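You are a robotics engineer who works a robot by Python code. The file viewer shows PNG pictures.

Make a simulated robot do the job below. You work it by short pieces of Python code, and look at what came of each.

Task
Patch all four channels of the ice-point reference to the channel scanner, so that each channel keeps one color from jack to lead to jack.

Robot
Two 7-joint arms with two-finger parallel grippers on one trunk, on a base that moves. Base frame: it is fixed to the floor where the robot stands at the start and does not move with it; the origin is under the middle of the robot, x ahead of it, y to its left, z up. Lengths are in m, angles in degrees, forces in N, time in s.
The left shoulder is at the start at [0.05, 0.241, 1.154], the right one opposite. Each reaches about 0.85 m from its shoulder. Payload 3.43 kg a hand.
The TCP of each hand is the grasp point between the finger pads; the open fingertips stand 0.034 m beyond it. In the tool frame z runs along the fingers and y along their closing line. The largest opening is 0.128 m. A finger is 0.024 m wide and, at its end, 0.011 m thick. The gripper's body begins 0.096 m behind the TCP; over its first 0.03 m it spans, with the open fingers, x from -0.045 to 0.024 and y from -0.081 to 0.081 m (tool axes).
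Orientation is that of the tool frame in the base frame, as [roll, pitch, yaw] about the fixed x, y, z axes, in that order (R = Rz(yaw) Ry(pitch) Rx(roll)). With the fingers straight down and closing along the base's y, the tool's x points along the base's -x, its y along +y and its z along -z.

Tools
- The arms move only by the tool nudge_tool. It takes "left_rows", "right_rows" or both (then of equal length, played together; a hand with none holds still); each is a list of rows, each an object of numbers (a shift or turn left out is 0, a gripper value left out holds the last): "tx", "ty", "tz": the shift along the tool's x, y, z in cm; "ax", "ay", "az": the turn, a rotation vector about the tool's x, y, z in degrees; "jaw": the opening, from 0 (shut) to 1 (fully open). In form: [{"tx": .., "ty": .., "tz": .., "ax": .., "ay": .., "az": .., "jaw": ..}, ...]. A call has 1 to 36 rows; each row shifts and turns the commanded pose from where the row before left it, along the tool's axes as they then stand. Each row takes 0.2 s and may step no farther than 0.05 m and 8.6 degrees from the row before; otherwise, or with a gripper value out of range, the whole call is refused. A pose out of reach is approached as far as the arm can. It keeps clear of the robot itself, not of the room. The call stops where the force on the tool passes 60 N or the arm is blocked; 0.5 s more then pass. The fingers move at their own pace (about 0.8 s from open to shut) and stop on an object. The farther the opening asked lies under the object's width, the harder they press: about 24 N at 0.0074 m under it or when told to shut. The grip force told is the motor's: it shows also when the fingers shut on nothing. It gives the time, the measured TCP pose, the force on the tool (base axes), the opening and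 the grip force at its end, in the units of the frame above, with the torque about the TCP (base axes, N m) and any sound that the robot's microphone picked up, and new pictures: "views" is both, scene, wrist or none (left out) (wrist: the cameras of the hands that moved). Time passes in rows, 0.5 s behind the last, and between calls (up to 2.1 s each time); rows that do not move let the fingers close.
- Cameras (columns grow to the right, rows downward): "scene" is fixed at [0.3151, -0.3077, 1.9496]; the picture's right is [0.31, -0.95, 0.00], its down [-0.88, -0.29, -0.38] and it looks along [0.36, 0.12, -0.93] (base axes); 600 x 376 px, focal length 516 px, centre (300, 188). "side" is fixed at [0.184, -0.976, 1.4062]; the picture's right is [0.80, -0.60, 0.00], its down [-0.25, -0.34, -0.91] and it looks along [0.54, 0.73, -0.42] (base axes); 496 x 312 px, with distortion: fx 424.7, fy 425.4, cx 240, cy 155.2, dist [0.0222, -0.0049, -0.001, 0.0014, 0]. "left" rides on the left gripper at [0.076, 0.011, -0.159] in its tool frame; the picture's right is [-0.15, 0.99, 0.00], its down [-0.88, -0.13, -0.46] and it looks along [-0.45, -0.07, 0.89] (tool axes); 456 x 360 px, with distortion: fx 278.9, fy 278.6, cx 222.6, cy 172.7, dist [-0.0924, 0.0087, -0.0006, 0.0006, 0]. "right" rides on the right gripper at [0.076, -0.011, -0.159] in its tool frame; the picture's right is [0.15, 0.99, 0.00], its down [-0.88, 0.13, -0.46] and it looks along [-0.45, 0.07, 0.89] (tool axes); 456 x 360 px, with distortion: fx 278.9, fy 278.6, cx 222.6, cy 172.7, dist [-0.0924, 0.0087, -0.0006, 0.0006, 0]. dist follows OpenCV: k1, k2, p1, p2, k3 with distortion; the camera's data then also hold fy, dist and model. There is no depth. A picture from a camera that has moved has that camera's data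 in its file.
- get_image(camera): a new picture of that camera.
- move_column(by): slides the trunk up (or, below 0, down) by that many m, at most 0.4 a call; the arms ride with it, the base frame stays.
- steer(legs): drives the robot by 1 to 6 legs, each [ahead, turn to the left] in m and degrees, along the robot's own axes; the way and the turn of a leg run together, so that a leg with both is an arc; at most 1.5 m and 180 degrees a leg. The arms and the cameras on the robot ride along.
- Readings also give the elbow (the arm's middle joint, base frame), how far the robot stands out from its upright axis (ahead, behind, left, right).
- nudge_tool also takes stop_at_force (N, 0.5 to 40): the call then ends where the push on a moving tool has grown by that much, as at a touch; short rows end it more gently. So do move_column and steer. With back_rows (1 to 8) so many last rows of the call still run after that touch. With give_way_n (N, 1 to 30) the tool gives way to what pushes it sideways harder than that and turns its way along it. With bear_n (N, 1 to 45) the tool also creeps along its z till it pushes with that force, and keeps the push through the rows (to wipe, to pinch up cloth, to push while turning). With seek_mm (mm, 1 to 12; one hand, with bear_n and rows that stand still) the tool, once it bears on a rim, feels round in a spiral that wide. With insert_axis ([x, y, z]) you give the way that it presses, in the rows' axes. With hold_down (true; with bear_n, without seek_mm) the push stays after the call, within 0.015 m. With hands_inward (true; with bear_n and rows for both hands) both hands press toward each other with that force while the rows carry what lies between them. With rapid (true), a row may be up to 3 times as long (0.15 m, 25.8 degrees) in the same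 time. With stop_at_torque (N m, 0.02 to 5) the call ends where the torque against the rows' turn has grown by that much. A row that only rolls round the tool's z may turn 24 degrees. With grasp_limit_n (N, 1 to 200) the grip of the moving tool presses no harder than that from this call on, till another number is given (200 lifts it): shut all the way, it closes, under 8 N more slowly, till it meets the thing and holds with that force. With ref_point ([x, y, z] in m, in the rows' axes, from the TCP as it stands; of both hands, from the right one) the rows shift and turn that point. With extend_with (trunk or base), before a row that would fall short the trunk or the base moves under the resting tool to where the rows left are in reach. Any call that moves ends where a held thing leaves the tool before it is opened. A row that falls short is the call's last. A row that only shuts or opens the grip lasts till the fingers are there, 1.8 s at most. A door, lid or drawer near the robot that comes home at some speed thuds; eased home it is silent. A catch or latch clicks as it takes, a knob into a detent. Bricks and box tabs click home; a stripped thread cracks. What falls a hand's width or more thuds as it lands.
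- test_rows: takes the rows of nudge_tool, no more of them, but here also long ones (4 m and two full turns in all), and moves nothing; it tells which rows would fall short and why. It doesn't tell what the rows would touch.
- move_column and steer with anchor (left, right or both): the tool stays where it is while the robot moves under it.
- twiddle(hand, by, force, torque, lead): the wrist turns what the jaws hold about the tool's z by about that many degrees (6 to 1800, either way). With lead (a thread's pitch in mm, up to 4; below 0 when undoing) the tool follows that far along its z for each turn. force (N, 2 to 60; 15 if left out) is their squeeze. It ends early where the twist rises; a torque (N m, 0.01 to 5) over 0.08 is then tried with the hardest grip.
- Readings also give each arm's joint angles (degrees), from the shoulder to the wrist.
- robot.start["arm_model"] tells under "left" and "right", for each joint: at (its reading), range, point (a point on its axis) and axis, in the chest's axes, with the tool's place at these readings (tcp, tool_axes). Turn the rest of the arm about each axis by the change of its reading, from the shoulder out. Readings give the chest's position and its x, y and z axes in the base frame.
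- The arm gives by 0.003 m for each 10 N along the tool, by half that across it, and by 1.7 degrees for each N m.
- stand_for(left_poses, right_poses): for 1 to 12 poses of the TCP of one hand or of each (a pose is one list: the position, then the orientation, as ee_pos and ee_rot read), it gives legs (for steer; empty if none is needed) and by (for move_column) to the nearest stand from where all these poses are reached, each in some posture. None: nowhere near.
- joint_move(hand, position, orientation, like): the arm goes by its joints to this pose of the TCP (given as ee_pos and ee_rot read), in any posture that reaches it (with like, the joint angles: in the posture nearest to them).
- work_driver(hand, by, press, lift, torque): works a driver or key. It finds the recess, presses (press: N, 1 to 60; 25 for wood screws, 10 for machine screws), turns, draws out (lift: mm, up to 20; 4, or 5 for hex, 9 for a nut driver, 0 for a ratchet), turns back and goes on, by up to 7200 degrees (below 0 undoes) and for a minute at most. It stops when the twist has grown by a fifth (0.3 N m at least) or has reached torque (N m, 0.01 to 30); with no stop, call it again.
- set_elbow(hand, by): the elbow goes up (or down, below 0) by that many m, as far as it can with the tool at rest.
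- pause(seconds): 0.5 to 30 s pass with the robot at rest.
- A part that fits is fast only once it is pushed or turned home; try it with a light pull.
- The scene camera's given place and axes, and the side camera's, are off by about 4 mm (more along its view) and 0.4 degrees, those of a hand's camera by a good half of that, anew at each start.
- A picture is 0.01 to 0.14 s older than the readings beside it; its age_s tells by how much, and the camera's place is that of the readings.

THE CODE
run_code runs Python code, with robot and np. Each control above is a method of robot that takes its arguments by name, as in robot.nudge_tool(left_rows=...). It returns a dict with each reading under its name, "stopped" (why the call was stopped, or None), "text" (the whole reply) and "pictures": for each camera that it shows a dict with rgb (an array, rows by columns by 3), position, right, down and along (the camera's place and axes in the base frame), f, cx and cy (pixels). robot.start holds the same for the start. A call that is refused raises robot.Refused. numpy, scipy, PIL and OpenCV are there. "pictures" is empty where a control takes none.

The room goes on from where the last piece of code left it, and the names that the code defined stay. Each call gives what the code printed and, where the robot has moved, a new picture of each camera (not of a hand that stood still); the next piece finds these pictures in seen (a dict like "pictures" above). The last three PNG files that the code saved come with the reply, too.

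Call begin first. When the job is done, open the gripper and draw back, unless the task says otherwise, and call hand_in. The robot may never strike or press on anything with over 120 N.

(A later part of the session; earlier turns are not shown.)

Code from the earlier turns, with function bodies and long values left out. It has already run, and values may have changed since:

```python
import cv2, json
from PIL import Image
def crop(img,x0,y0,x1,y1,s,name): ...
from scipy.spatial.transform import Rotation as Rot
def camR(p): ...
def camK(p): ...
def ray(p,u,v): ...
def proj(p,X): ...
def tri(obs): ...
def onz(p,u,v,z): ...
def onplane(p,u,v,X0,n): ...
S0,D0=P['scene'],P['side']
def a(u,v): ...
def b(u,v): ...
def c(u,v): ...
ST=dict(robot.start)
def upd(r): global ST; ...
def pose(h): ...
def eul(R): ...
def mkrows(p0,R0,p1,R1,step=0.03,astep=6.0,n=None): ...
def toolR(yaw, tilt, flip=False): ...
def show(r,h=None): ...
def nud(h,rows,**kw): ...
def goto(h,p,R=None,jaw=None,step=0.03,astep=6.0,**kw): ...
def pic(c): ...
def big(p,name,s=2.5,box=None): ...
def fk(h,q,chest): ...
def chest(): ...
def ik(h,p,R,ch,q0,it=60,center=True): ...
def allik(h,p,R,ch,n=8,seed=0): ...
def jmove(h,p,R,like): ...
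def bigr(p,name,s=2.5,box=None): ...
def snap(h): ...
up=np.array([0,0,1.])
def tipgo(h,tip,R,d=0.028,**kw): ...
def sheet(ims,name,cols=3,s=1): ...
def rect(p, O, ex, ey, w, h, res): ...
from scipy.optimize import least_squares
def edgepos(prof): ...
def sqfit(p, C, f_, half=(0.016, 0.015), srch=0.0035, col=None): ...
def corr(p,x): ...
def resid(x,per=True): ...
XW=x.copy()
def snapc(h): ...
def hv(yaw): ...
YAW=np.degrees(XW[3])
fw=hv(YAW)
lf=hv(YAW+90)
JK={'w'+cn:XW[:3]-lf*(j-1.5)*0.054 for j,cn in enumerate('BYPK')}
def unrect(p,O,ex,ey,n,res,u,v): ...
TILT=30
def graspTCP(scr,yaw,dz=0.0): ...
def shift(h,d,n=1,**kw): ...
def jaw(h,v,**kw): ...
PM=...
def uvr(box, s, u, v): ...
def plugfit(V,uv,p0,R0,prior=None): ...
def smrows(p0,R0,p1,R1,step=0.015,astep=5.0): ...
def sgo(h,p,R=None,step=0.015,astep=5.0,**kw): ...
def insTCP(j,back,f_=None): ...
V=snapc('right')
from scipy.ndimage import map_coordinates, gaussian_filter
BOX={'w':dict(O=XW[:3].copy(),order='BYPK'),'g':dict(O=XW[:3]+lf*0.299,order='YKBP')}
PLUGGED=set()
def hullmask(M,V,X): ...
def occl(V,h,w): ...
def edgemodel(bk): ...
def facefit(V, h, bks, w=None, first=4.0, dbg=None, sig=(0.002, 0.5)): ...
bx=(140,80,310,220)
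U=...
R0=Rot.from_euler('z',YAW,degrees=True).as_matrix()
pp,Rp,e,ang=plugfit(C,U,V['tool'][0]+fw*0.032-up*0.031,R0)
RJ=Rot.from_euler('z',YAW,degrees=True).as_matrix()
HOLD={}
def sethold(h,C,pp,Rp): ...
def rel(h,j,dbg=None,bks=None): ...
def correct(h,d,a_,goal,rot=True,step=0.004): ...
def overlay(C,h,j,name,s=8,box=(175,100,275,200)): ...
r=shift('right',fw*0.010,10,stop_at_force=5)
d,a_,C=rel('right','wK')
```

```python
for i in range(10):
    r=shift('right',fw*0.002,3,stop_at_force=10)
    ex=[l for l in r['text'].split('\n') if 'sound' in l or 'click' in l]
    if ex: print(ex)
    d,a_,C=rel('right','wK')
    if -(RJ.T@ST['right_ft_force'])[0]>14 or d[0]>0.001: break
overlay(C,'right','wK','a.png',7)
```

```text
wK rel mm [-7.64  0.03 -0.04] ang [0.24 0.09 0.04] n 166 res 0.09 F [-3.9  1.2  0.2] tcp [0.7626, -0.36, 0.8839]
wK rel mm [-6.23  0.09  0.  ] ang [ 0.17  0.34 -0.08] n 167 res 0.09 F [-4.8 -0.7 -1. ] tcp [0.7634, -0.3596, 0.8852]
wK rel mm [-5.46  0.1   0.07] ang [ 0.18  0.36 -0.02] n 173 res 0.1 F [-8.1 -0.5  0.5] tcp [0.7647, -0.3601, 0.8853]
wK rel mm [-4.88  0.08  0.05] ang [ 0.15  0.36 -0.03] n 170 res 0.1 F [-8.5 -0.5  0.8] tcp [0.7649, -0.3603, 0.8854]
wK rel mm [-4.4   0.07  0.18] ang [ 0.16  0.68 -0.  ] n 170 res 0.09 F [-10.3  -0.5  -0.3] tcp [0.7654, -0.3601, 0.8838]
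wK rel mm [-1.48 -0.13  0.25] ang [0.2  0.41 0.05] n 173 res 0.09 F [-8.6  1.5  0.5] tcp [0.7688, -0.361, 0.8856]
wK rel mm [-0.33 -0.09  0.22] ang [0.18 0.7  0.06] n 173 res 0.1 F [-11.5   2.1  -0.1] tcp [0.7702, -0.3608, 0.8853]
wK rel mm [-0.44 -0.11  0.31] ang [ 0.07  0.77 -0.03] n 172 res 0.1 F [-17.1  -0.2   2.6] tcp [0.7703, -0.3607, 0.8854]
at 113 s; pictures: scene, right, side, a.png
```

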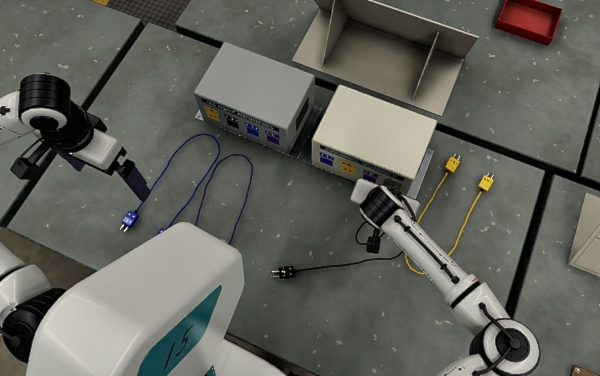

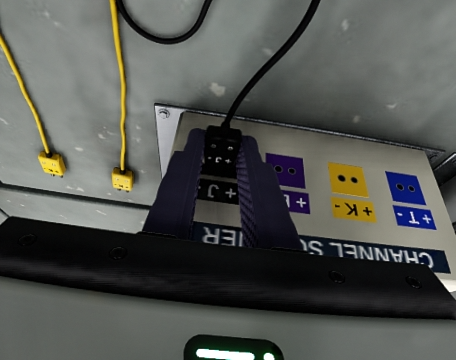

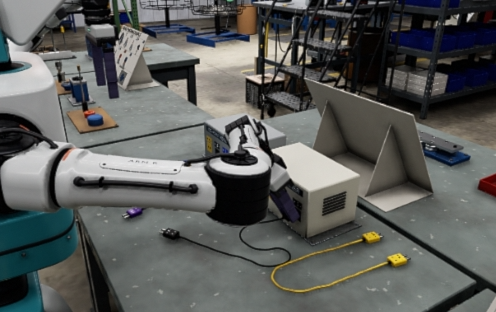

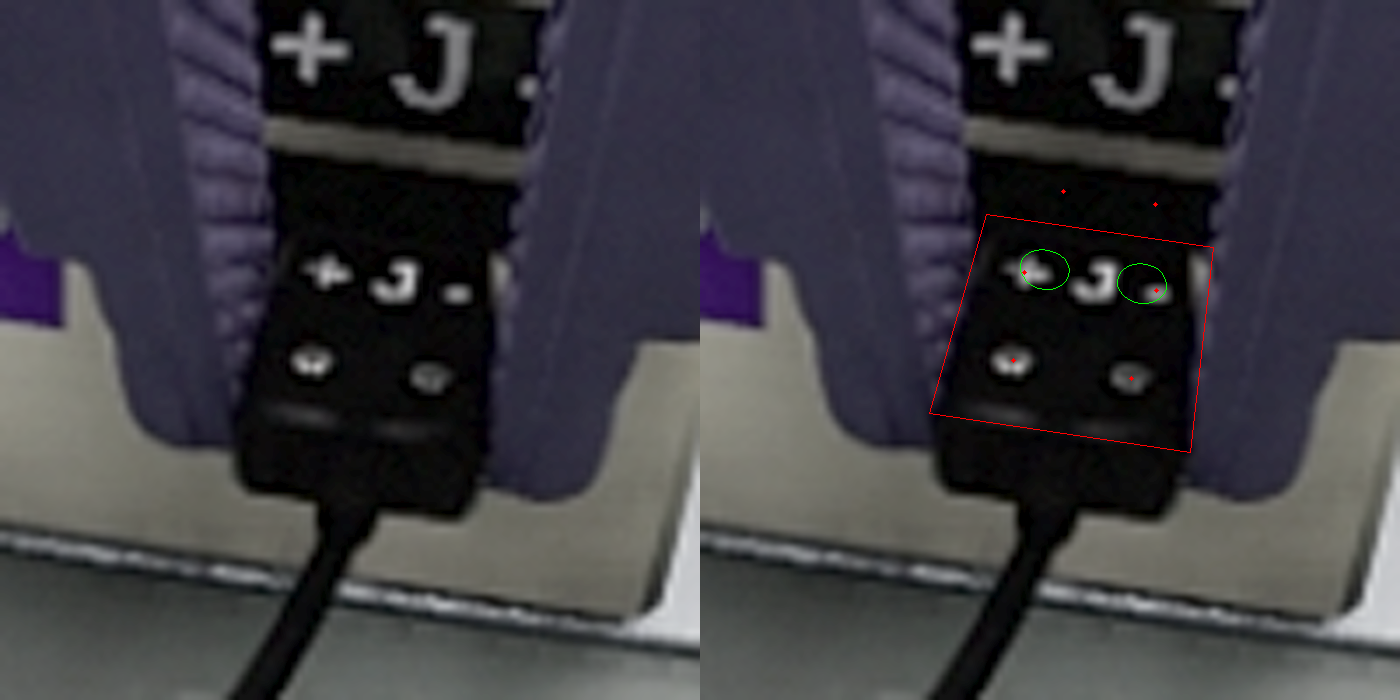

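```python
def Fx(h): return float((RJ.T@ST[h+'_ft_force'])[0])
def unload(h,j):
    for i in range(8):
        f=Fx(h)
        if f>0.8: break
        shift(h,-fw*min(0.002,max(0.0005,(1.5-f)*0.00018)),2);d,a_,C=rel(h,j)
    return d
unload('right','wK')
r=jaw('right',0.29);d,a_,C=rel('right','wK');overlay(C,'right','wK','a.png',7)
p0,R0=pose('right');r=sgo('right',p0-R0[:,2]*0.04+up*0.01,step=0.008);show(r,'right')
PLUGGED.add('wK')
V=snapc('right');bigr(V,'b.png',5,(140,50,310,200))
```

```text
wK rel mm [-0.4  -0.11  0.26] ang [ 0.14  0.45 -0.  ] n 177 res 0.1 F [-10.    1.1   1. ] tcp [0.7702, -0.3608, 0.8852]
wK rel mm [-0.2  -0.05  0.09] ang [0.15 0.32 0.02] n 173 res 0.1 F [-8.2  0.8  0.5] tcp [0.7701, -0.3607, 0.885]
wK rel mm [-0.28 -0.05  0.14] ang [ 0.17  0.13 -0.04] n 173 res 0.11 F [-2.8  0.5 -1.3] tcp [0.77, -0.3607, 0.8849]
wK rel mm [-0.24 -0.05  0.11] ang [ 0.17  0.06 -0.01] n 173 res 0.09 F [-3.4 -0.2  0.4] tcp [0.77, -0.3607, 0.8848]
wK rel mm [-0.34 -0.06  0.17] ang [ 0.16  0.02 -0.05] n 173 res 0.09 F [ 0.1  1.4 -1.6] tcp [0.77, -0.3607, 0.8848]
wK rel mm [-0.2  -0.02  0.06] ang [ 0.2  -0.19 -0.04] n 175 res 0.09 F [ 2.2  0.5 -1. ] tcp [0.7705, -0.3605, 0.8837]
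wK rel mm [-1.09 -0.71  0.89] ang [-0.03  0.1  -0.05] n 184 res 0.1 F [-0.   0.4  0.1] tcp [0.7696, -0.361, 0.8844]
time 123.8; stopped None; 
right pos [0.7497, -0.3594, 0.931] rot [-179.0, 29.8, 174.1] F [-0.2, -0.7, -0.4] M [-0.01, 0.0, 0.02] w 0.0374 0.1 
   q [89.5, 37.6, -93.3, 104.4, 60.5, -75.9, 70.0] elb [0.4658, -0.5887, 1.1504]
   EXTRA: ["right joints allow a turn about the tool's z of: [170.0, -250.0]"]
at 124 s; pictures: scene, right, side, a.png, b.png
```

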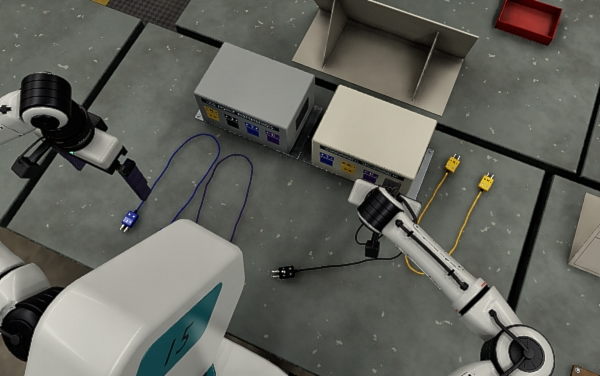

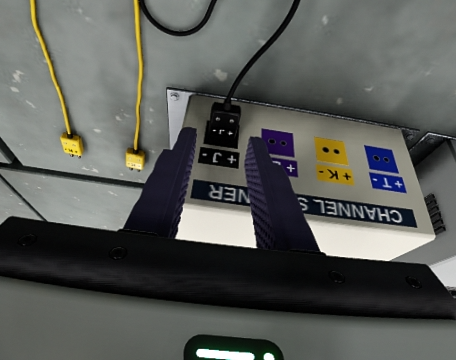

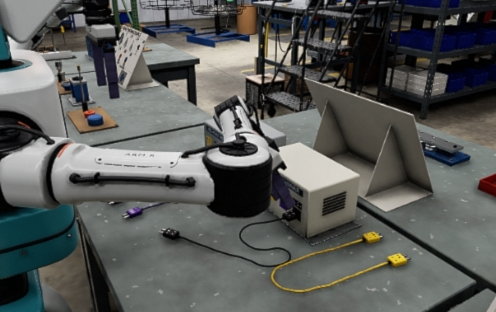

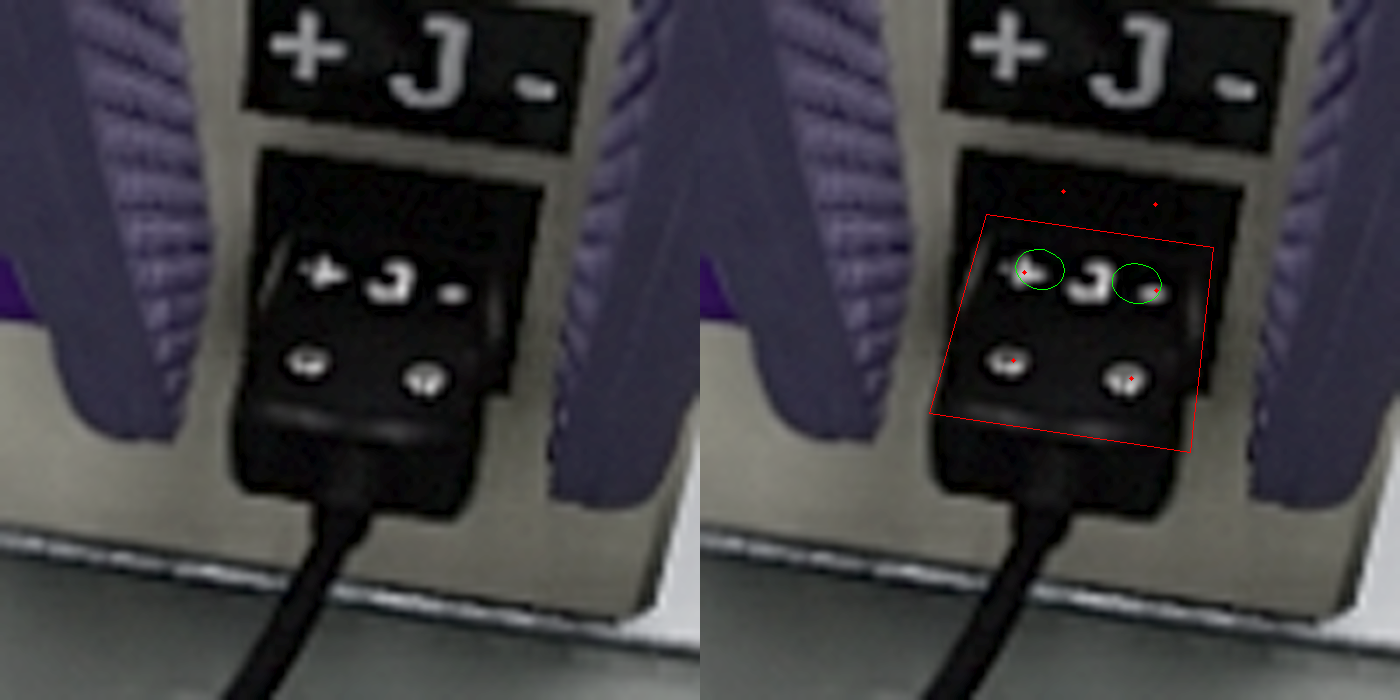

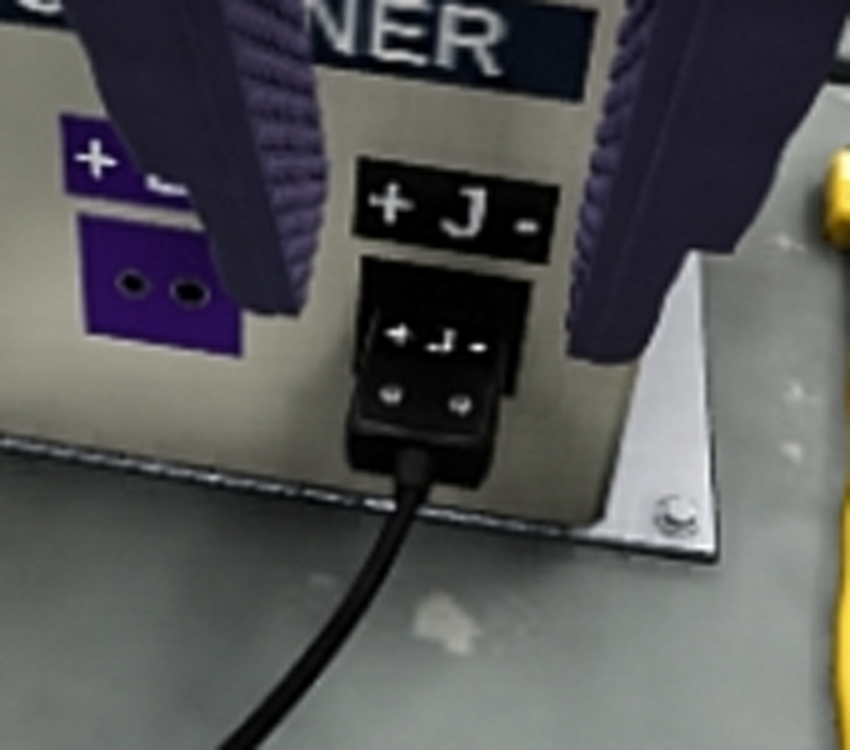

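```python
r=goto('right',[0.70,-0.30,0.95],toolR(YAW,30),jaw=1.0)
VG=[]
for p_,yaw in (([0.74,-0.17,0.90],YAW+10),([0.75,-0.08,0.90],YAW+20),([0.74,-0.02,0.91],YAW+30)):
    r=goto('right',p_,toolR(yaw,35));print(r['stopped'],r['right_ee_pos'],r['right_joint angles']);VG.append(snapc('right'))
sheet([rect(v,BOX['g']['O']+up*0.02,-lf,up,0.24,0.10,0.00025) for v in VG],'a.png',1)
```

```text
None [0.7353, -0.1689, 0.9002] [86.5, 11.3, -97.3, 98.1, 50.8, -76.2, 82.7]
None [0.7508, -0.0797, 0.8999] [87.0, -1.1, -97.1, 84.5, 53.9, -69.8, 73.0]
None [0.7412, -0.0225, 0.9107] [86.7, -7.2, -94.7, 78.6, 57.3, -66.5, 62.6]
at 131 s; pictures: scene, right, side, a.png
```

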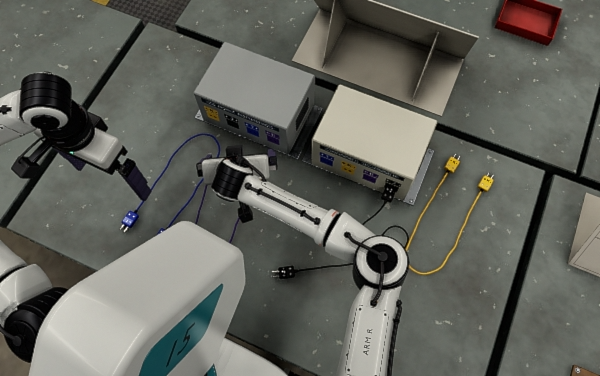

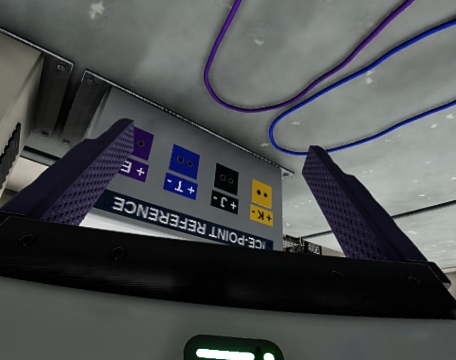

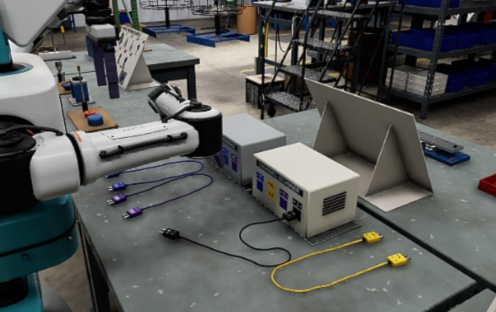

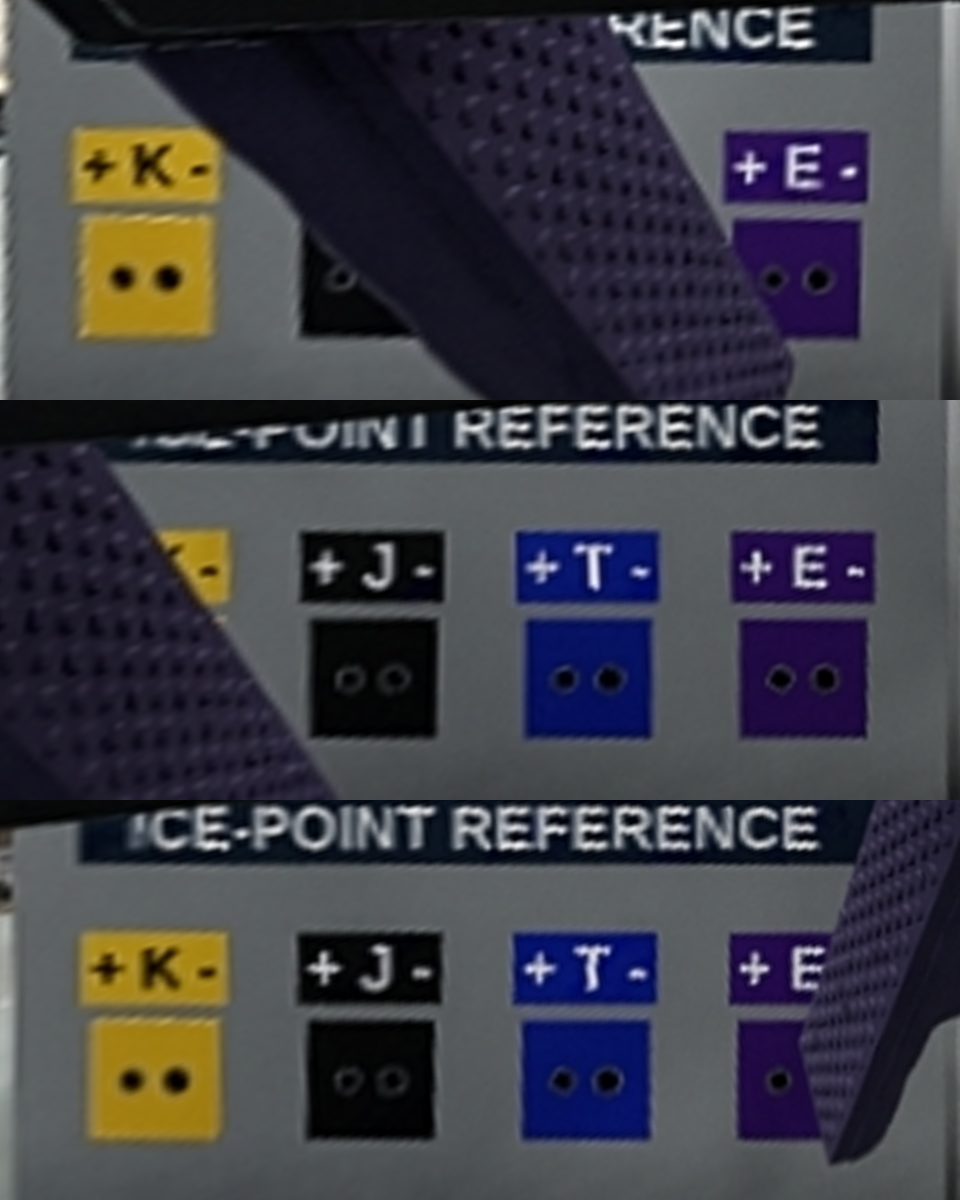

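```python
for v in VG:
    C=facefit(v,'right','g',w=0.128)
    # where the box would have to be for the uncorrected camera
    T=camR(v)@camR(C).T;Og=v['position']+T@(BOX['g']['O']-C['position'])
    print(C['fit'][:2],RJ.T@(Og-BOX['g']['O'])*1000,Rot.from_matrix(T).as_rotvec(degrees=True))
A_=onz(S0,*c(357,475)[1:],0.808);B_=onz(S0,*c(376,408)[1:],0.808);print(A_,B_,np.degrees(np.arctan2(*(A_-B_)[[1,0]])))
r=goto('right',[0.68,-0.22,1.02],toolR(YAW,20),jaw=0.5)
R=toolR(200,15);p=np.array([0.56,-0.15,1.0])
q,e,m,el=ik('right',p,R,chest(),[80,-17,-101,55,-68,94,58]);print(q,e,m,el)
print(ST['left_ee_pos'],ST['left_elbow'])
```

```text
(68, 0.08240233127203557) [0.0421 2.1251 0.528 ] [ 0.2839 -0.2792  0.1575]
(201, 0.07500898860462071) [ 1.2303  0.6418 -0.3638] [-0.0716 -0.4161 -0.0355]
(245, 0.07125055461466523) [ 0.5711  0.7886 -0.3946] [ 0.0357 -0.4269 -0.0177]
[ 0.4986 -0.0573  0.808 ] [ 0.5507 -0.0522  0.808 ] -174.4529600904644
[ 112.9356    1.2679 -101.7359   86.9074  -54.1252   89.914    52.883 ] 1.3454728949558304e-16 24.267933010547626 [ 0.517  -0.4098  1.2673]
[0.5588, 0.1355, 1.1173] [0.4228, 0.3661, 1.2168]
at 133 s; pictures: scene, right, side
```

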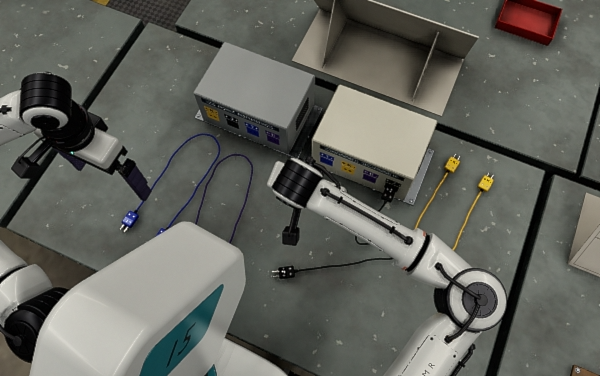

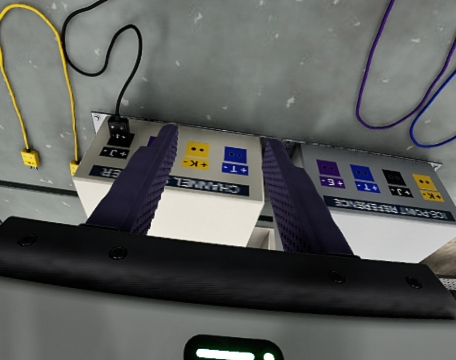

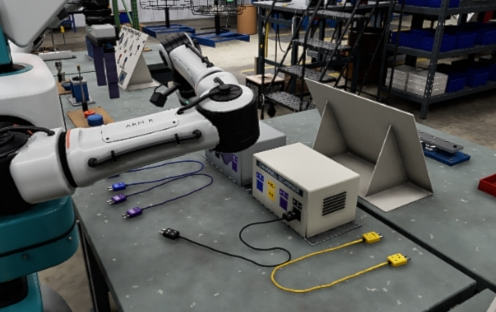

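```python
BOX['g']['O']=XW[:3]+lf*0.300+fw*0.0005
for j,cn in enumerate(BOX['g']['order']): JK['g'+cn]=BOX['g']['O']-lf*(j-1.5)*0.054
r=goto('left',[0.62,0.30,1.10],toolR(YAW,10));show(r,'left')
r=goto('right',[0.64,-0.28,1.08],toolR(YAW,20))
R=toolR(200,15);p=np.array([0.58,-0.22,1.05])
q,e,m,el=ik('right',p,R,chest(),[80,-17,-101,55,-68,94,58]);print(q,e,m,el)
q0=np.array(ST['right_joint angles'])
for t in np.linspace(0,1,7): print(fk('right',q0+(q-q0)*t,chest())[0])
try:
    r=jmove('right',p,R,q);show(r,'right')
except robot.Refused as ex: print('REF',ex)
```

```text
time 134.7; stopped None; 
left pos [0.6224, 0.2971, 1.0993] rot [-180.0, 10.1, 173.9] F [0.5, -0.3, 0.0] M [0.01, 0.03, 0.0] w 0.1279 0.1 
   q [125.0, 90.2, -90.6, 106.7, 97.1, -113.3, 19.3] elb [0.3472, 0.3975, 1.1633]
   EXTRA: ["left joints allow a turn about the tool's z of: [190.0, -150.0]"]
[ 119.329    11.557  -104.1243   89.0077  -50.4789   94.4275   44.5577] 2.243604162275775e-16 20.57253347003399 [ 0.4938 -0.4623  1.3011]
[ 0.6429 -0.2818  1.0785]
[ 0.7496 -0.1813  1.1556]
[ 0.7632 -0.0861  1.262 ]
[ 0.6835 -0.0078  1.3011]
[0.5855 0.0116 1.2295]
[ 0.5481 -0.0656  1.1071]
[ 0.58 -0.22  1.05]
time 140.9; stopped None; 
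right pos [0.5796, -0.2198, 1.0507] rot [-179.9, 14.8, 19.9] F [-0.1, 0.4, -0.3] M [-0.02, -0.04, -0.02] w 0.0639 0.1 
   q [118.8, 11.7, -103.3, 89.0, -51.1, 94.8, 45.0] elb [0.4944, -0.4632, 1.3]
at 141 s; pictures: scene, right, left, side
```

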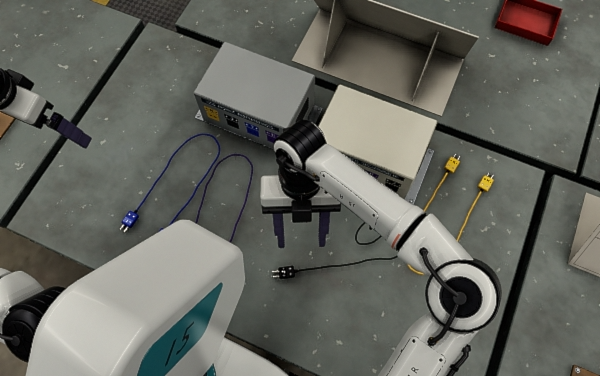

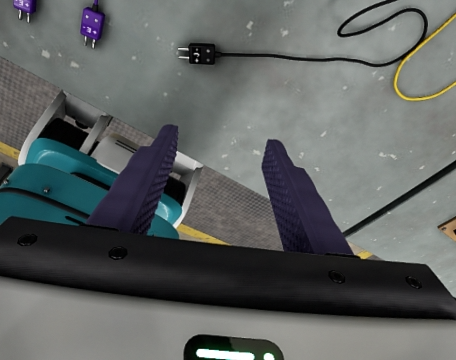

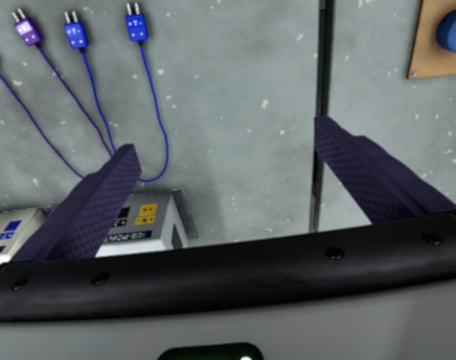

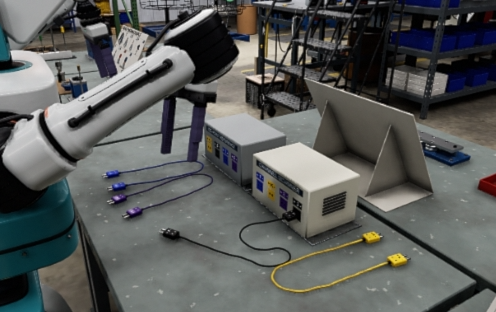

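```python
def hover(h,scr,yaw,dz=0.035,jw=0.4,test=True):
    R=toolR(yaw,TILT);p=graspTCP(scr,yaw,dz+0.0025)
    p0,R0=pose(h)
    if test:
        t=robot.test_rows(**{h+'_rows':mkrows(p0,R0,p,R)+mkrows(p,R,p-up*dz,R)})['text']
        if 'every row is in reach' not in t: print('TEST',t);return None
    r=goto(h,p,R,jaw=jw);return r
def topview(h,scr,yaw,name='a.png'):
    V=snapc(h);O=np.array([scr[0],scr[1],0.8105]);im=rect(V,O,hv(yaw-90),hv(yaw),0.09,0.09,0.000125)
    Image.fromarray(im).save(name);return (V,O,yaw)
r=goto('right',[0.56,-0.10,0.93],toolR(190,25))
r=hover('right',[0.531,-0.054],185.5)
if r: show(r,'right');TV=topview('right',[0.531,-0.054],185.5)
```

```text
TEST right hand would fall short: row 4, 5 (row 4: the arm would meet the robot's body; short by 0.008 m and 0.0 degrees; the last pose is in reach with the trunk moved by -0.05 m; with extend_with the robot looks for a place from which the rows are in reach)
at 142 s; pictures: scene, right, side
```

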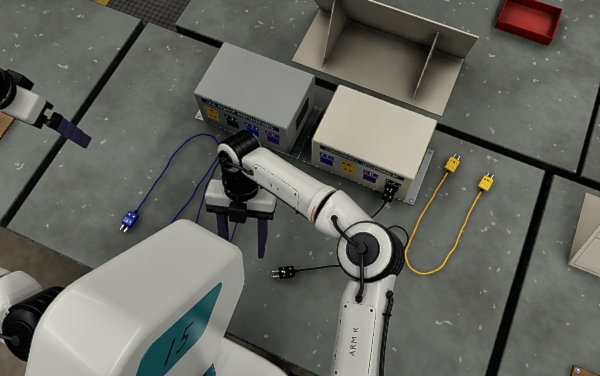

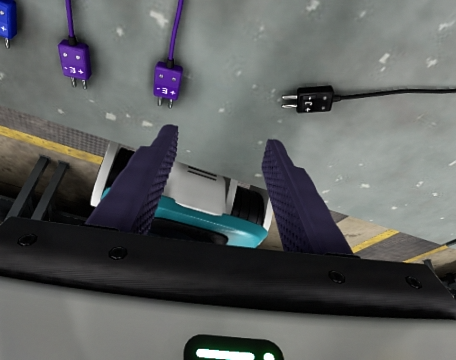

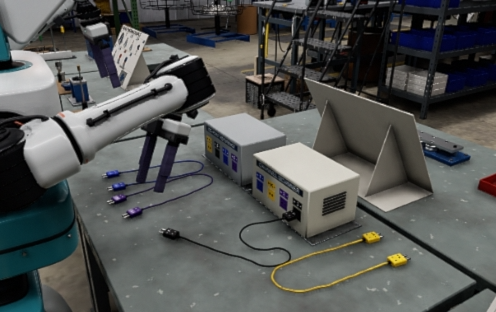

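```python
r=goto('right',[0.56,-0.10,0.96])
r=upd(robot.move_column(by=-0.055));print(r['stopped'],r['chest position'],r['stands out'])
r=hover('right',[0.531,-0.054],185.5)
if r: show(r,'right');TV=topview('right',[0.531,-0.054],185.5)
```

```text
None [0.2129, -0.1382, 1.0995] [0.496, 0.28, 0.606, 0.301]
time 145.9; stopped None; 
right pos [0.5398, -0.052, 0.872] rot [-179.9, 30.1, 5.5] F [0.5, 0.3, -0.7] M [0.02, -0.02, -0.02] w 0.051 0.0 
   q [95.7, -18.0, -103.3, 59.5, -50.9, 94.2, 61.4] elb [0.5318, -0.3099, 1.1233]
   EXTRA: ["right joints allow a turn about the tool's z of: [0.0, -240.0]"]
at 146 s; pictures: scene, right, left, side, a.png
```

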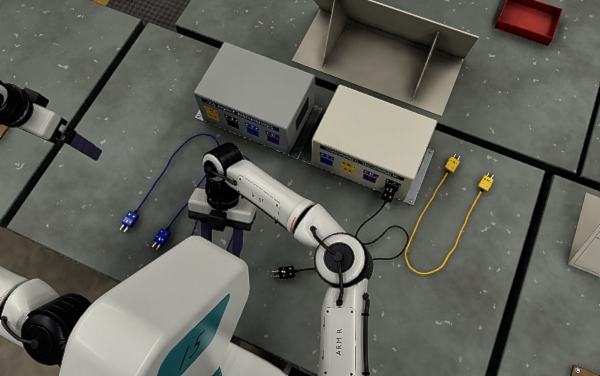

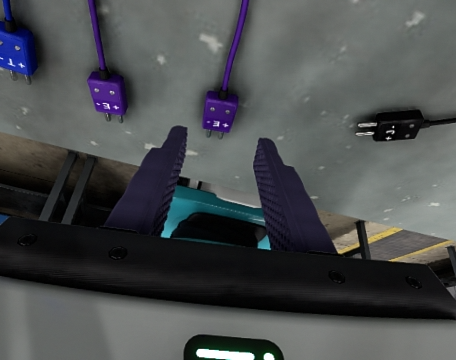

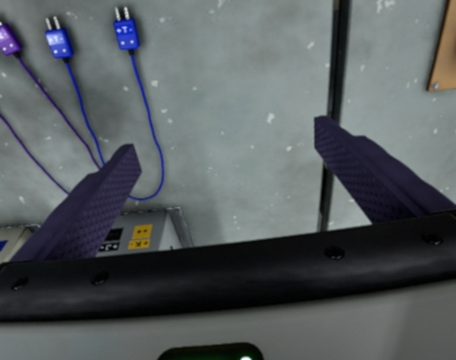

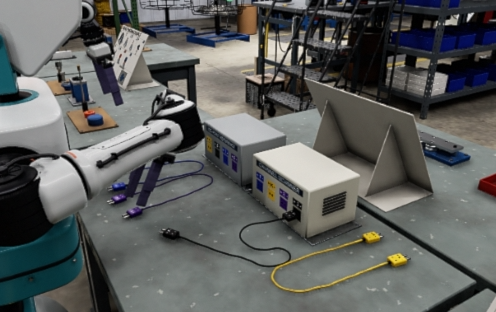

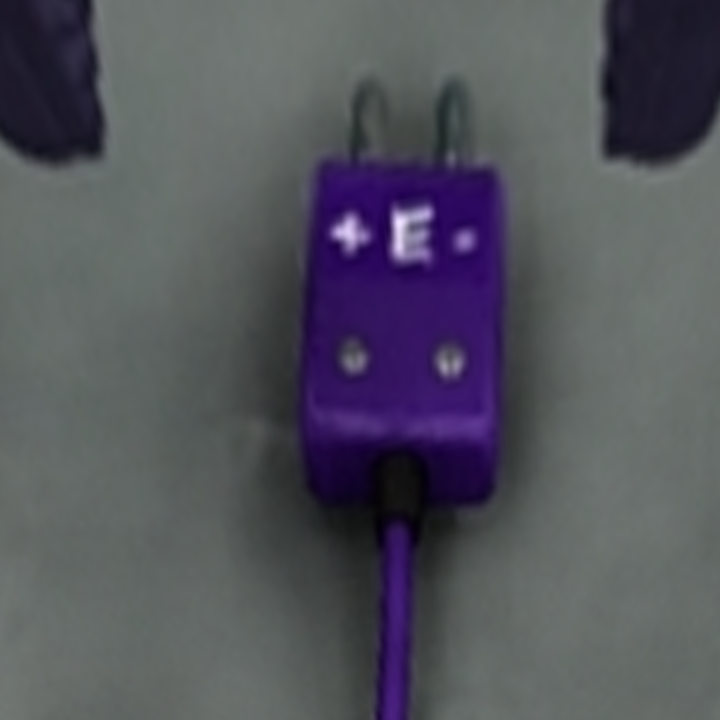

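```python
def fromtop(TV,scrpx,tippx,bootpx):
    V,O,yaw=TV;f=lambda uv:O+hv(yaw-90)*(uv[0]-359.5)*0.000125-hv(yaw)*(uv[1]-359.5)*0.000125
    g=lambda uv:onz(V,*proj(V,f(uv))[0],0.8045)
    d=g(tippx)-g(bootpx);y=np.degrees(np.arctan2(d[1],d[0]));y=yaw+(y-yaw+180)%360-180
    return f(scrpx),y
def descend(h,scr,yaw):
    R=toolR(yaw,TILT)
    r=goto(h,graspTCP(scr,yaw,0.022),R,jaw=0.33,step=0.01)
    r=goto(h,graspTCP(scr,yaw,0.008),R,step=0.005)
    r=shift(h,[0,0,-0.012],12,stop_at_force=3)
    print('touch',bool(r['stopped']),r[h+'_ee_pos'],r[h+'_ee_rot'],'aim',graspTCP(scr,yaw,0.003))
    r=shift(h,[0,0,0.0005]);return snapc(h)
def gripl(h):
    jaw(h,0.26);r=jaw(h,0.0);H=[snapc(h)];print('w',ST[h+'_grip_width'],ST[h+'_gripper_force'],ST[h+'_ft_force'])
    shift(h,[0,0,0.002],4);shift(h,[0,0,0.004],4);shift(h,[0,0,0.01],5);H.append(snapc(h));print('w',ST[h+'_grip_width'],ST[h+'_gripper_force'],ST[h+'_ft_force'])
    return H
BXH={'right':(175,90,275,190),'left':(175,90,275,190)}
def handsheet(H,name,h,s=4.5):
    x0,y0,x1,y1=BXH[h];sheet([v['rgb'][y0:y1,x0:x1][::-1,::-1] for v in H],name,3,s)
scr,yw=fromtop(TV,(402,358),(413,76),(399,520));print(scr,yw)
V=descend('right',scr,yw)
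H=[V]+gripl('right');handsheet(H,'a.png','right')
```

```text
[ 0.5303 -0.0487  0.8105] 183.69397470275578
STOPPED stopped in row 7 (right hand): the force on the tool changed by as much as was asked; the commanded pose now lies on the row's line, as far along as the tool got
touch True [0.5396, -0.0481, 0.8355] [179.9, 30.0, 3.6] aim [ 0.5393 -0.0482  0.8361]
w 0.0245 23.9 [-0.1, 0.7, 0.1]
w 0.0245 24.8 [-0.2, 0.4, 0.3]
at 157 s; pictures: scene, right, side, a.png
```

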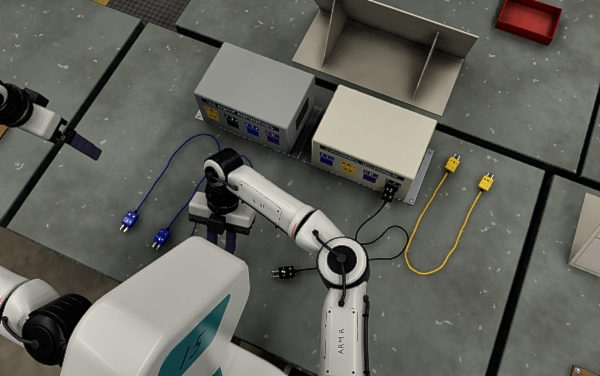

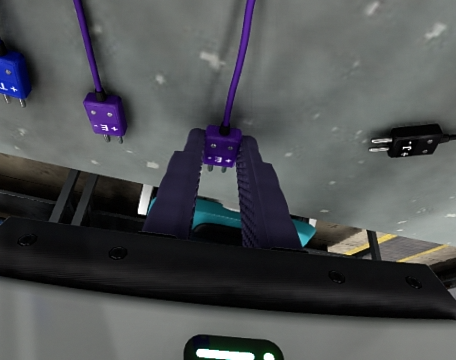

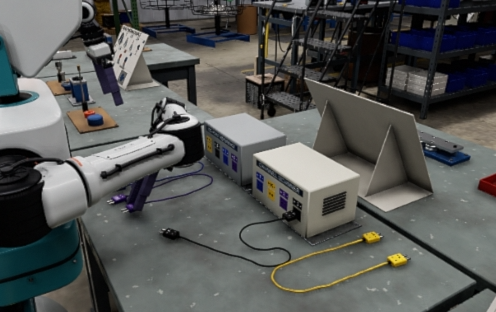

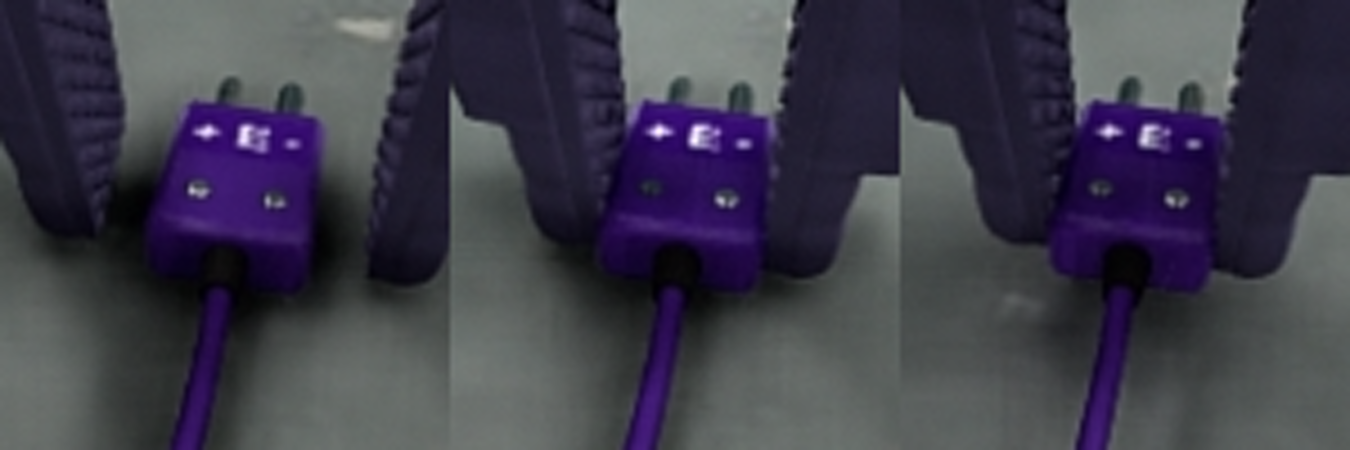

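```python
def pathrows(h,W,step=0.015,astep=5.0):
    p0,R0=pose(h);out=[]
    for p,R in W:
        p=np.array(p,float);out.append(mkrows(p0,R0,p,R,0.05,20));p0,R0=p,R
    return sum(out,[])
def carry(h,W,step=0.015,astep=5.0):
    t=robot.test_rows(**{h+'_rows':pathrows(h,W)})['text']
    if 'every row is in reach' not in t: print('TEST',t);return None
    for p,R in W:
        r=sgo(h,p,R,step,astep);print(r[h+'_ee_pos'],r[h+'_ee_rot'],r[h+'_joint angles'],r[h+'_ft_force'],r[h+'_grip_width'])
        if r['stopped']: break
    return r
r=carry('right',[([0.545,-0.07,0.90],toolR(184,30)),([0.58,-0.17,0.92],toolR(225,30)),([0.65,-0.27,0.92],toolR(285,30)),(insTCP('wP',0.03)+up*0.012,toolR(YAW,30))])
if r:
    d,a_,C=rel('right','wP');overlay(C,'right','wP','a.png',7)
```

```text
[0.5433, -0.0694, 0.8992] [179.9, 29.9, 4.2] [94.7, -13.3, -95.2, 63.6, -55.9, 99.1, 66.2] [-0.4, -0.6, -0.5] 0.0245
[0.5815, -0.1698, 0.9208] [-179.9, 29.8, 44.8] [106.1, -9.9, -105.9, 68.3, -56.8, 107.0, 22.2] [0.4, -0.2, 0.0] 0.0245
[0.6495, -0.2702, 0.9194] [-180.0, 30.0, 104.9] [115.3, 2.8, -113.8, 92.2, -79.7, 94.3, -31.1] [-0.5, -0.7, -0.3] 0.0245
[0.7302, -0.3021, 0.8961] [-179.6, 29.8, 174.1] [114.1, 25.2, -118.5, 106.7, -105.3, 62.0, -94.7] [-0.1, -1.0, 0.4] 0.0245
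wP rel mm [-45.28  -0.28  11.81] ang [ 0.4  -0.09  0.19] n 67 res 0.07 F [-0.5 -0.1  0.1] tcp [0.73, -0.3021, 0.8959]
at 171 s; pictures: scene, right, side, a.png
```

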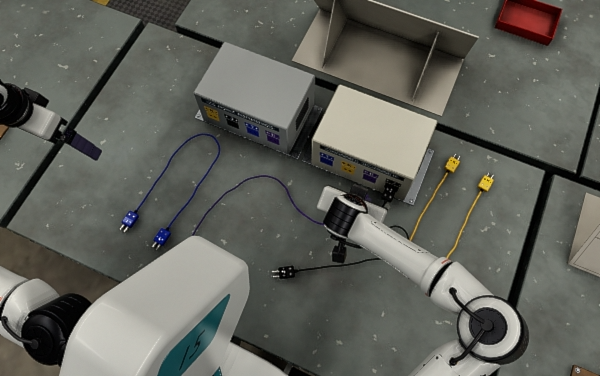

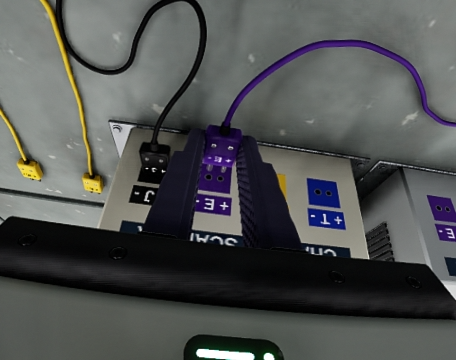

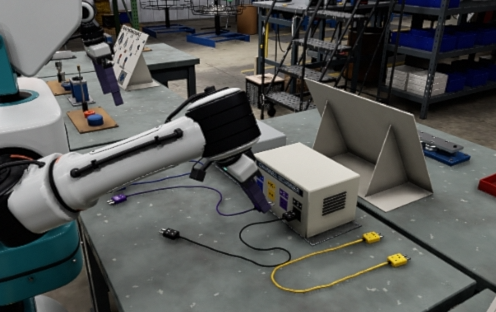

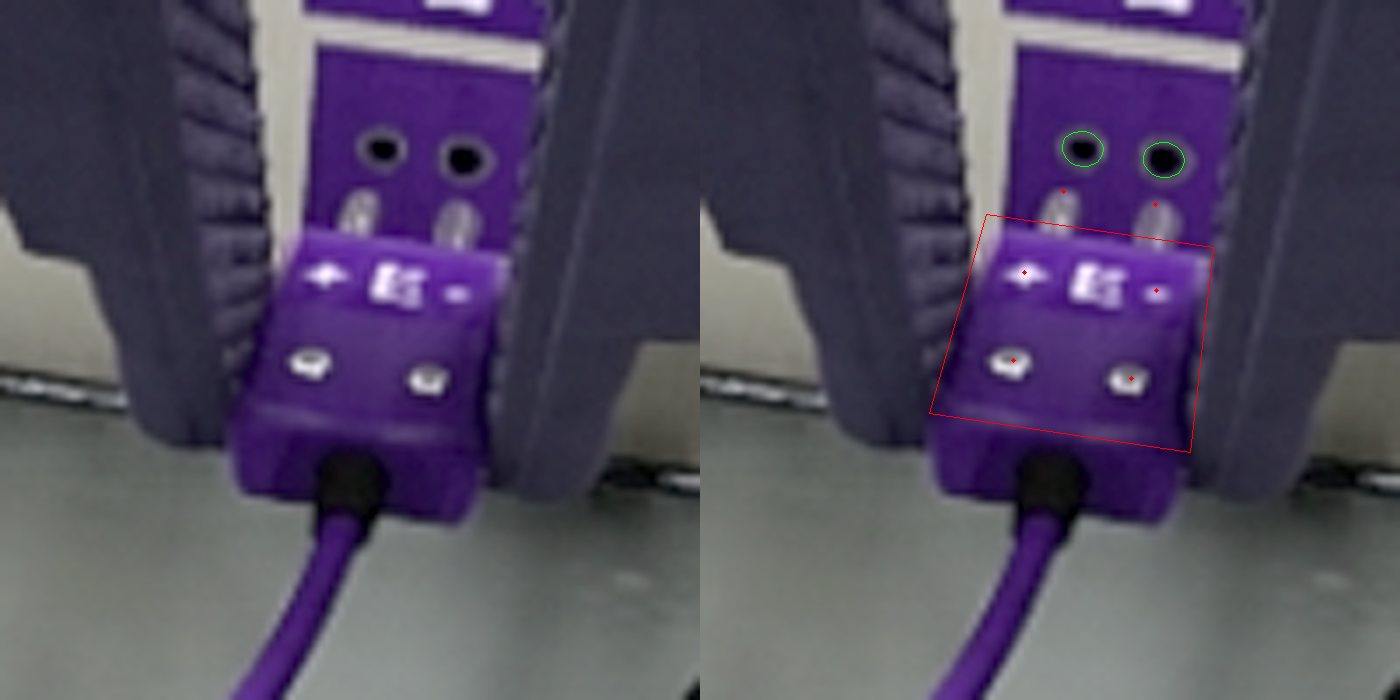

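```python
def align(h,j,bks=None):
    d,a_,C=rel(h,j,bks=bks)
    correct(h,d,a_*np.array([0.7,0,0.7]),[-0.023,0,0])
    d,a_,C=rel(h,j,bks=bks)
    correct(h,d*np.array([1,0.7,0.7]),a_,[-0.020,0,0],rot=False)
    for i in range(3):
        d,a_,C=rel(h,j,bks=bks)
        if np.abs(d[1:]).max()<0.0004: break
        shift(h,-0.6*(lf*d[1]+up*d[2]),2)
    return d,a_,C
def enter(h,j,d,bks=None):
    n=int(round((-0.0095-d[0])/0.001))
    r=shift(h,fw*0.001*n,n,stop_at_force=5)
    return rel(h,j,bks=bks)
def home(h,j,d,bks=None,fmax=15):
    for i in range(14):
        r=shift(h,fw*0.002,3,stop_at_force=10)
        ex=[l for l in r['text'].split('\n') if 'sound' in l or 'click' in l]
        if ex: print(ex)
        d,a_,C=rel(h,j,bks=bks)
        if -Fx(h)>fmax or d[0]>0.0015: break
    return d,a_,C
d,a_,C=align('right','wP')
d,a_,C=enter('right','wP',d);overlay(C,'right','wP','a.png',7)
```

```text
wP rel mm [-44.98  -0.13  11.71] ang [ 0.41 -0.02  0.22] n 70 res 0.07 F [-0.1 -1.   0. ] tcp [0.73, -0.302, 0.8959]
wP rel mm [-22.28   0.26   0.32] ang [0.39 0.01 0.11] n 86 res 0.08 F [0.5 0.4 0. ] tcp [0.7554, -0.3037, 0.8839]
wP rel mm [-20.79  -0.47   0.12] ang [ 0.49 -0.04  0.29] n 78 res 0.08 F [-0.7 -1.1  0.2] tcp [0.7547, -0.3054, 0.8842]
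wP rel mm [-20.78  -0.47   0.13] ang [ 0.49 -0.02  0.29] n 77 res 0.08 F [ 0.1  0.1 -0.7] tcp [0.7547, -0.3054, 0.8842]
wP rel mm [-21.07   0.47  -0.01] ang [ 0.51 -0.02  0.37] n 78 res 0.06 F [-0.8 -0.1 -0.7] tcp [0.7554, -0.3039, 0.8835]
wP rel mm [-10.54   0.15   0.11] ang [0.54 0.35 0.11] n 100 res 0.08 F [-3.4  0.1  0.3] tcp [0.7667, -0.305, 0.8838]
at 181 s; pictures: scene, right, side, a.png
```

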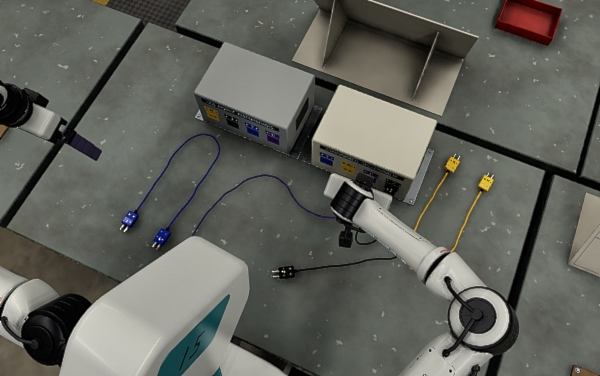

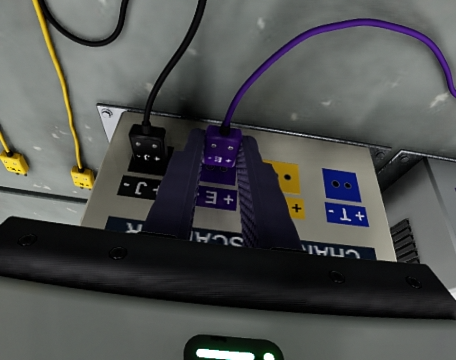

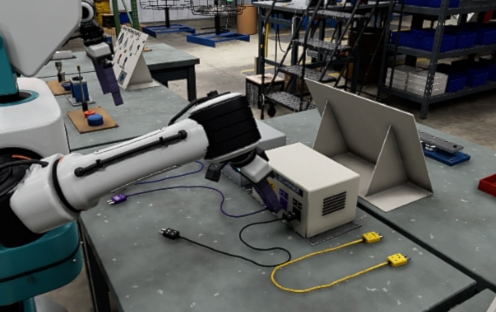

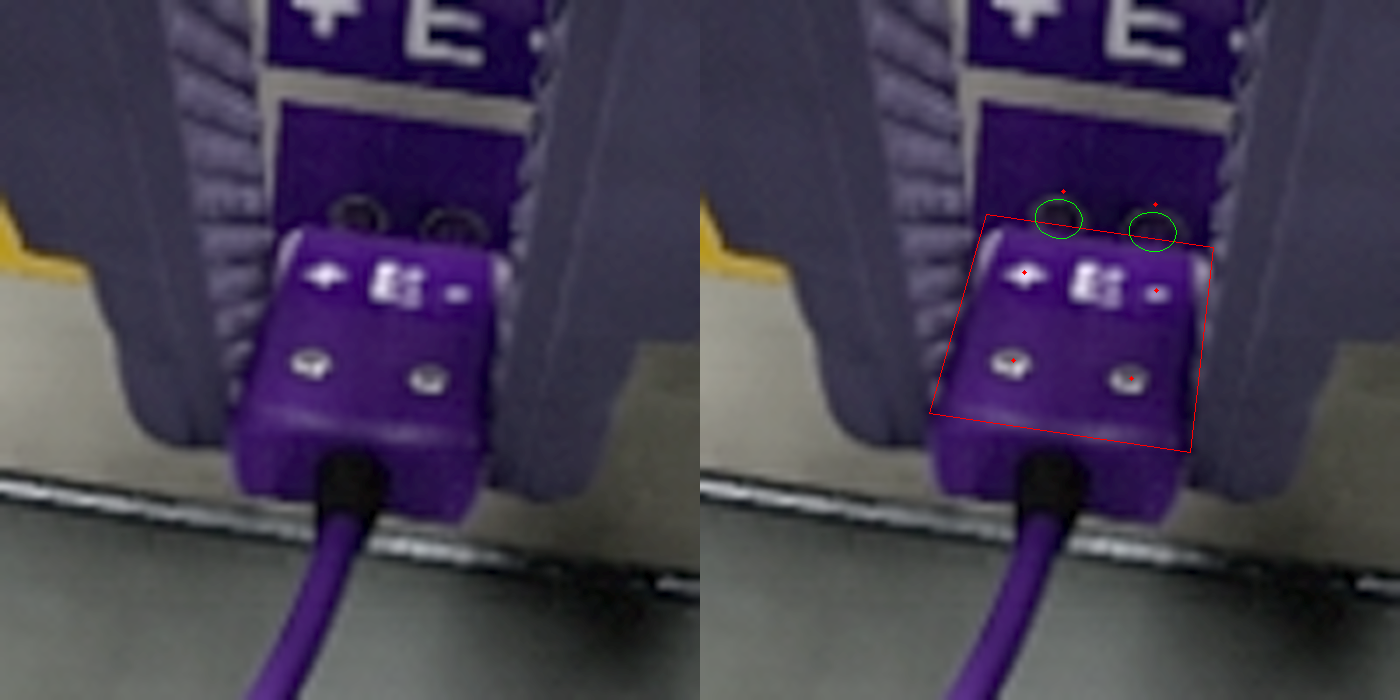

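```python
def release(h,j,name='b.png'):
    unload(h,j)
    r=jaw(h,0.29)
    p0,R0=pose(h);r=sgo(h,p0-R0[:,2]*0.04+up*0.015,step=0.008);print(r['stopped'],r[h+'_ee_pos'],r[h+'_ft_force'])
    PLUGGED.add(j)
    V=snapc(h);bigr(V,name,4,(110,40,340,200));return V
d,a_,C=home('right','wP',d);overlay(C,'right','wP','a.png',7)
if d[0]>-0.001: release('right','wP')
```

```text
wP rel mm [-8.09  0.36  0.16] ang [0.49 0.33 0.01] n 107 res 0.11 F [-2.7 -0.2  0.3] tcp [0.7694, -0.3057, 0.8843]
wP rel mm [-7.12  0.3   0.16] ang [0.5  0.32 0.08] n 106 res 0.11 F [-3.5 -0.7  0. ] tcp [0.7706, -0.3042, 0.8832]
wP rel mm [-6.04  0.24  0.21] ang [0.53 0.59 0.16] n 105 res 0.11 F [-5.8  0.4  0.7] tcp [0.7709, -0.3046, 0.884]
wP rel mm [-5.26  0.33  0.31] ang [0.5  0.82 0.02] n 109 res 0.12 F [-9.9 -0.2  0.2] tcp [0.7716, -0.3069, 0.8852]
wP rel mm [-4.72  0.4   0.33] ang [ 0.46  0.93 -0.12] n 110 res 0.12 F [-10.7  -1.8   1.3] tcp [0.7723, -0.306, 0.8853]
wP rel mm [-4.1   0.37  0.36] ang [ 0.47  1.04 -0.03] n 112 res 0.12 F [-13.   -1.3   0.8] tcp [0.7731, -0.3071, 0.8844]
wP rel mm [-0.29  0.28  0.23] ang [0.45 0.83 0.01] n 113 res 0.11 F [-9.3 -1.1 -0.1] tcp [0.7762, -0.3058, 0.8847]
wP rel mm [-0.19  0.24  0.24] ang [ 0.3   0.88 -0.08] n 113 res 0.11 F [-15.1  -3.7   2.2] tcp [0.7763, -0.3057, 0.8847]
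wP rel mm [-0.16  0.22  0.19] ang [0.4  0.81 0.03] n 113 res 0.1 F [-10.1  -1.1  -0.2] tcp [0.7763, -0.3058, 0.8847]
wP rel mm [-0.16  0.19  0.18] ang [0.49 0.65 0.11] n 112 res 0.1 F [-7.   0.4 -0.2] tcp [0.7762, -0.306, 0.8845]
wP rel mm [-0.18  0.19  0.19] ang [0.53 0.51 0.15] n 113 res 0.1 F [-2.5  0.4 -3.6] tcp [0.7761, -0.306, 0.8845]
wP rel mm [-0.21  0.19  0.22] ang [0.44 0.58 0.07] n 113 res 0.1 F [-2.9 -1.  -4.6] tcp [0.7762, -0.3059, 0.8845]
wP rel mm [-0.17  0.18  0.22] ang [0.44 0.57 0.08] n 113 res 0.1 F [-3.3  0.  -3.7] tcp [0.7762, -0.3059, 0.8845]
wP rel mm [-0.18  0.17  0.15] ang [0.53 0.2  0.12] n 113 res 0.1 F [ 1.6  1.3 -2.9] tcp [0.776, -0.306, 0.8842]
None [0.7578, -0.3028, 0.9356] [-0.4, -0.5, -1.2]
at 203 s; pictures: scene, right, side, a.png, b.png
```

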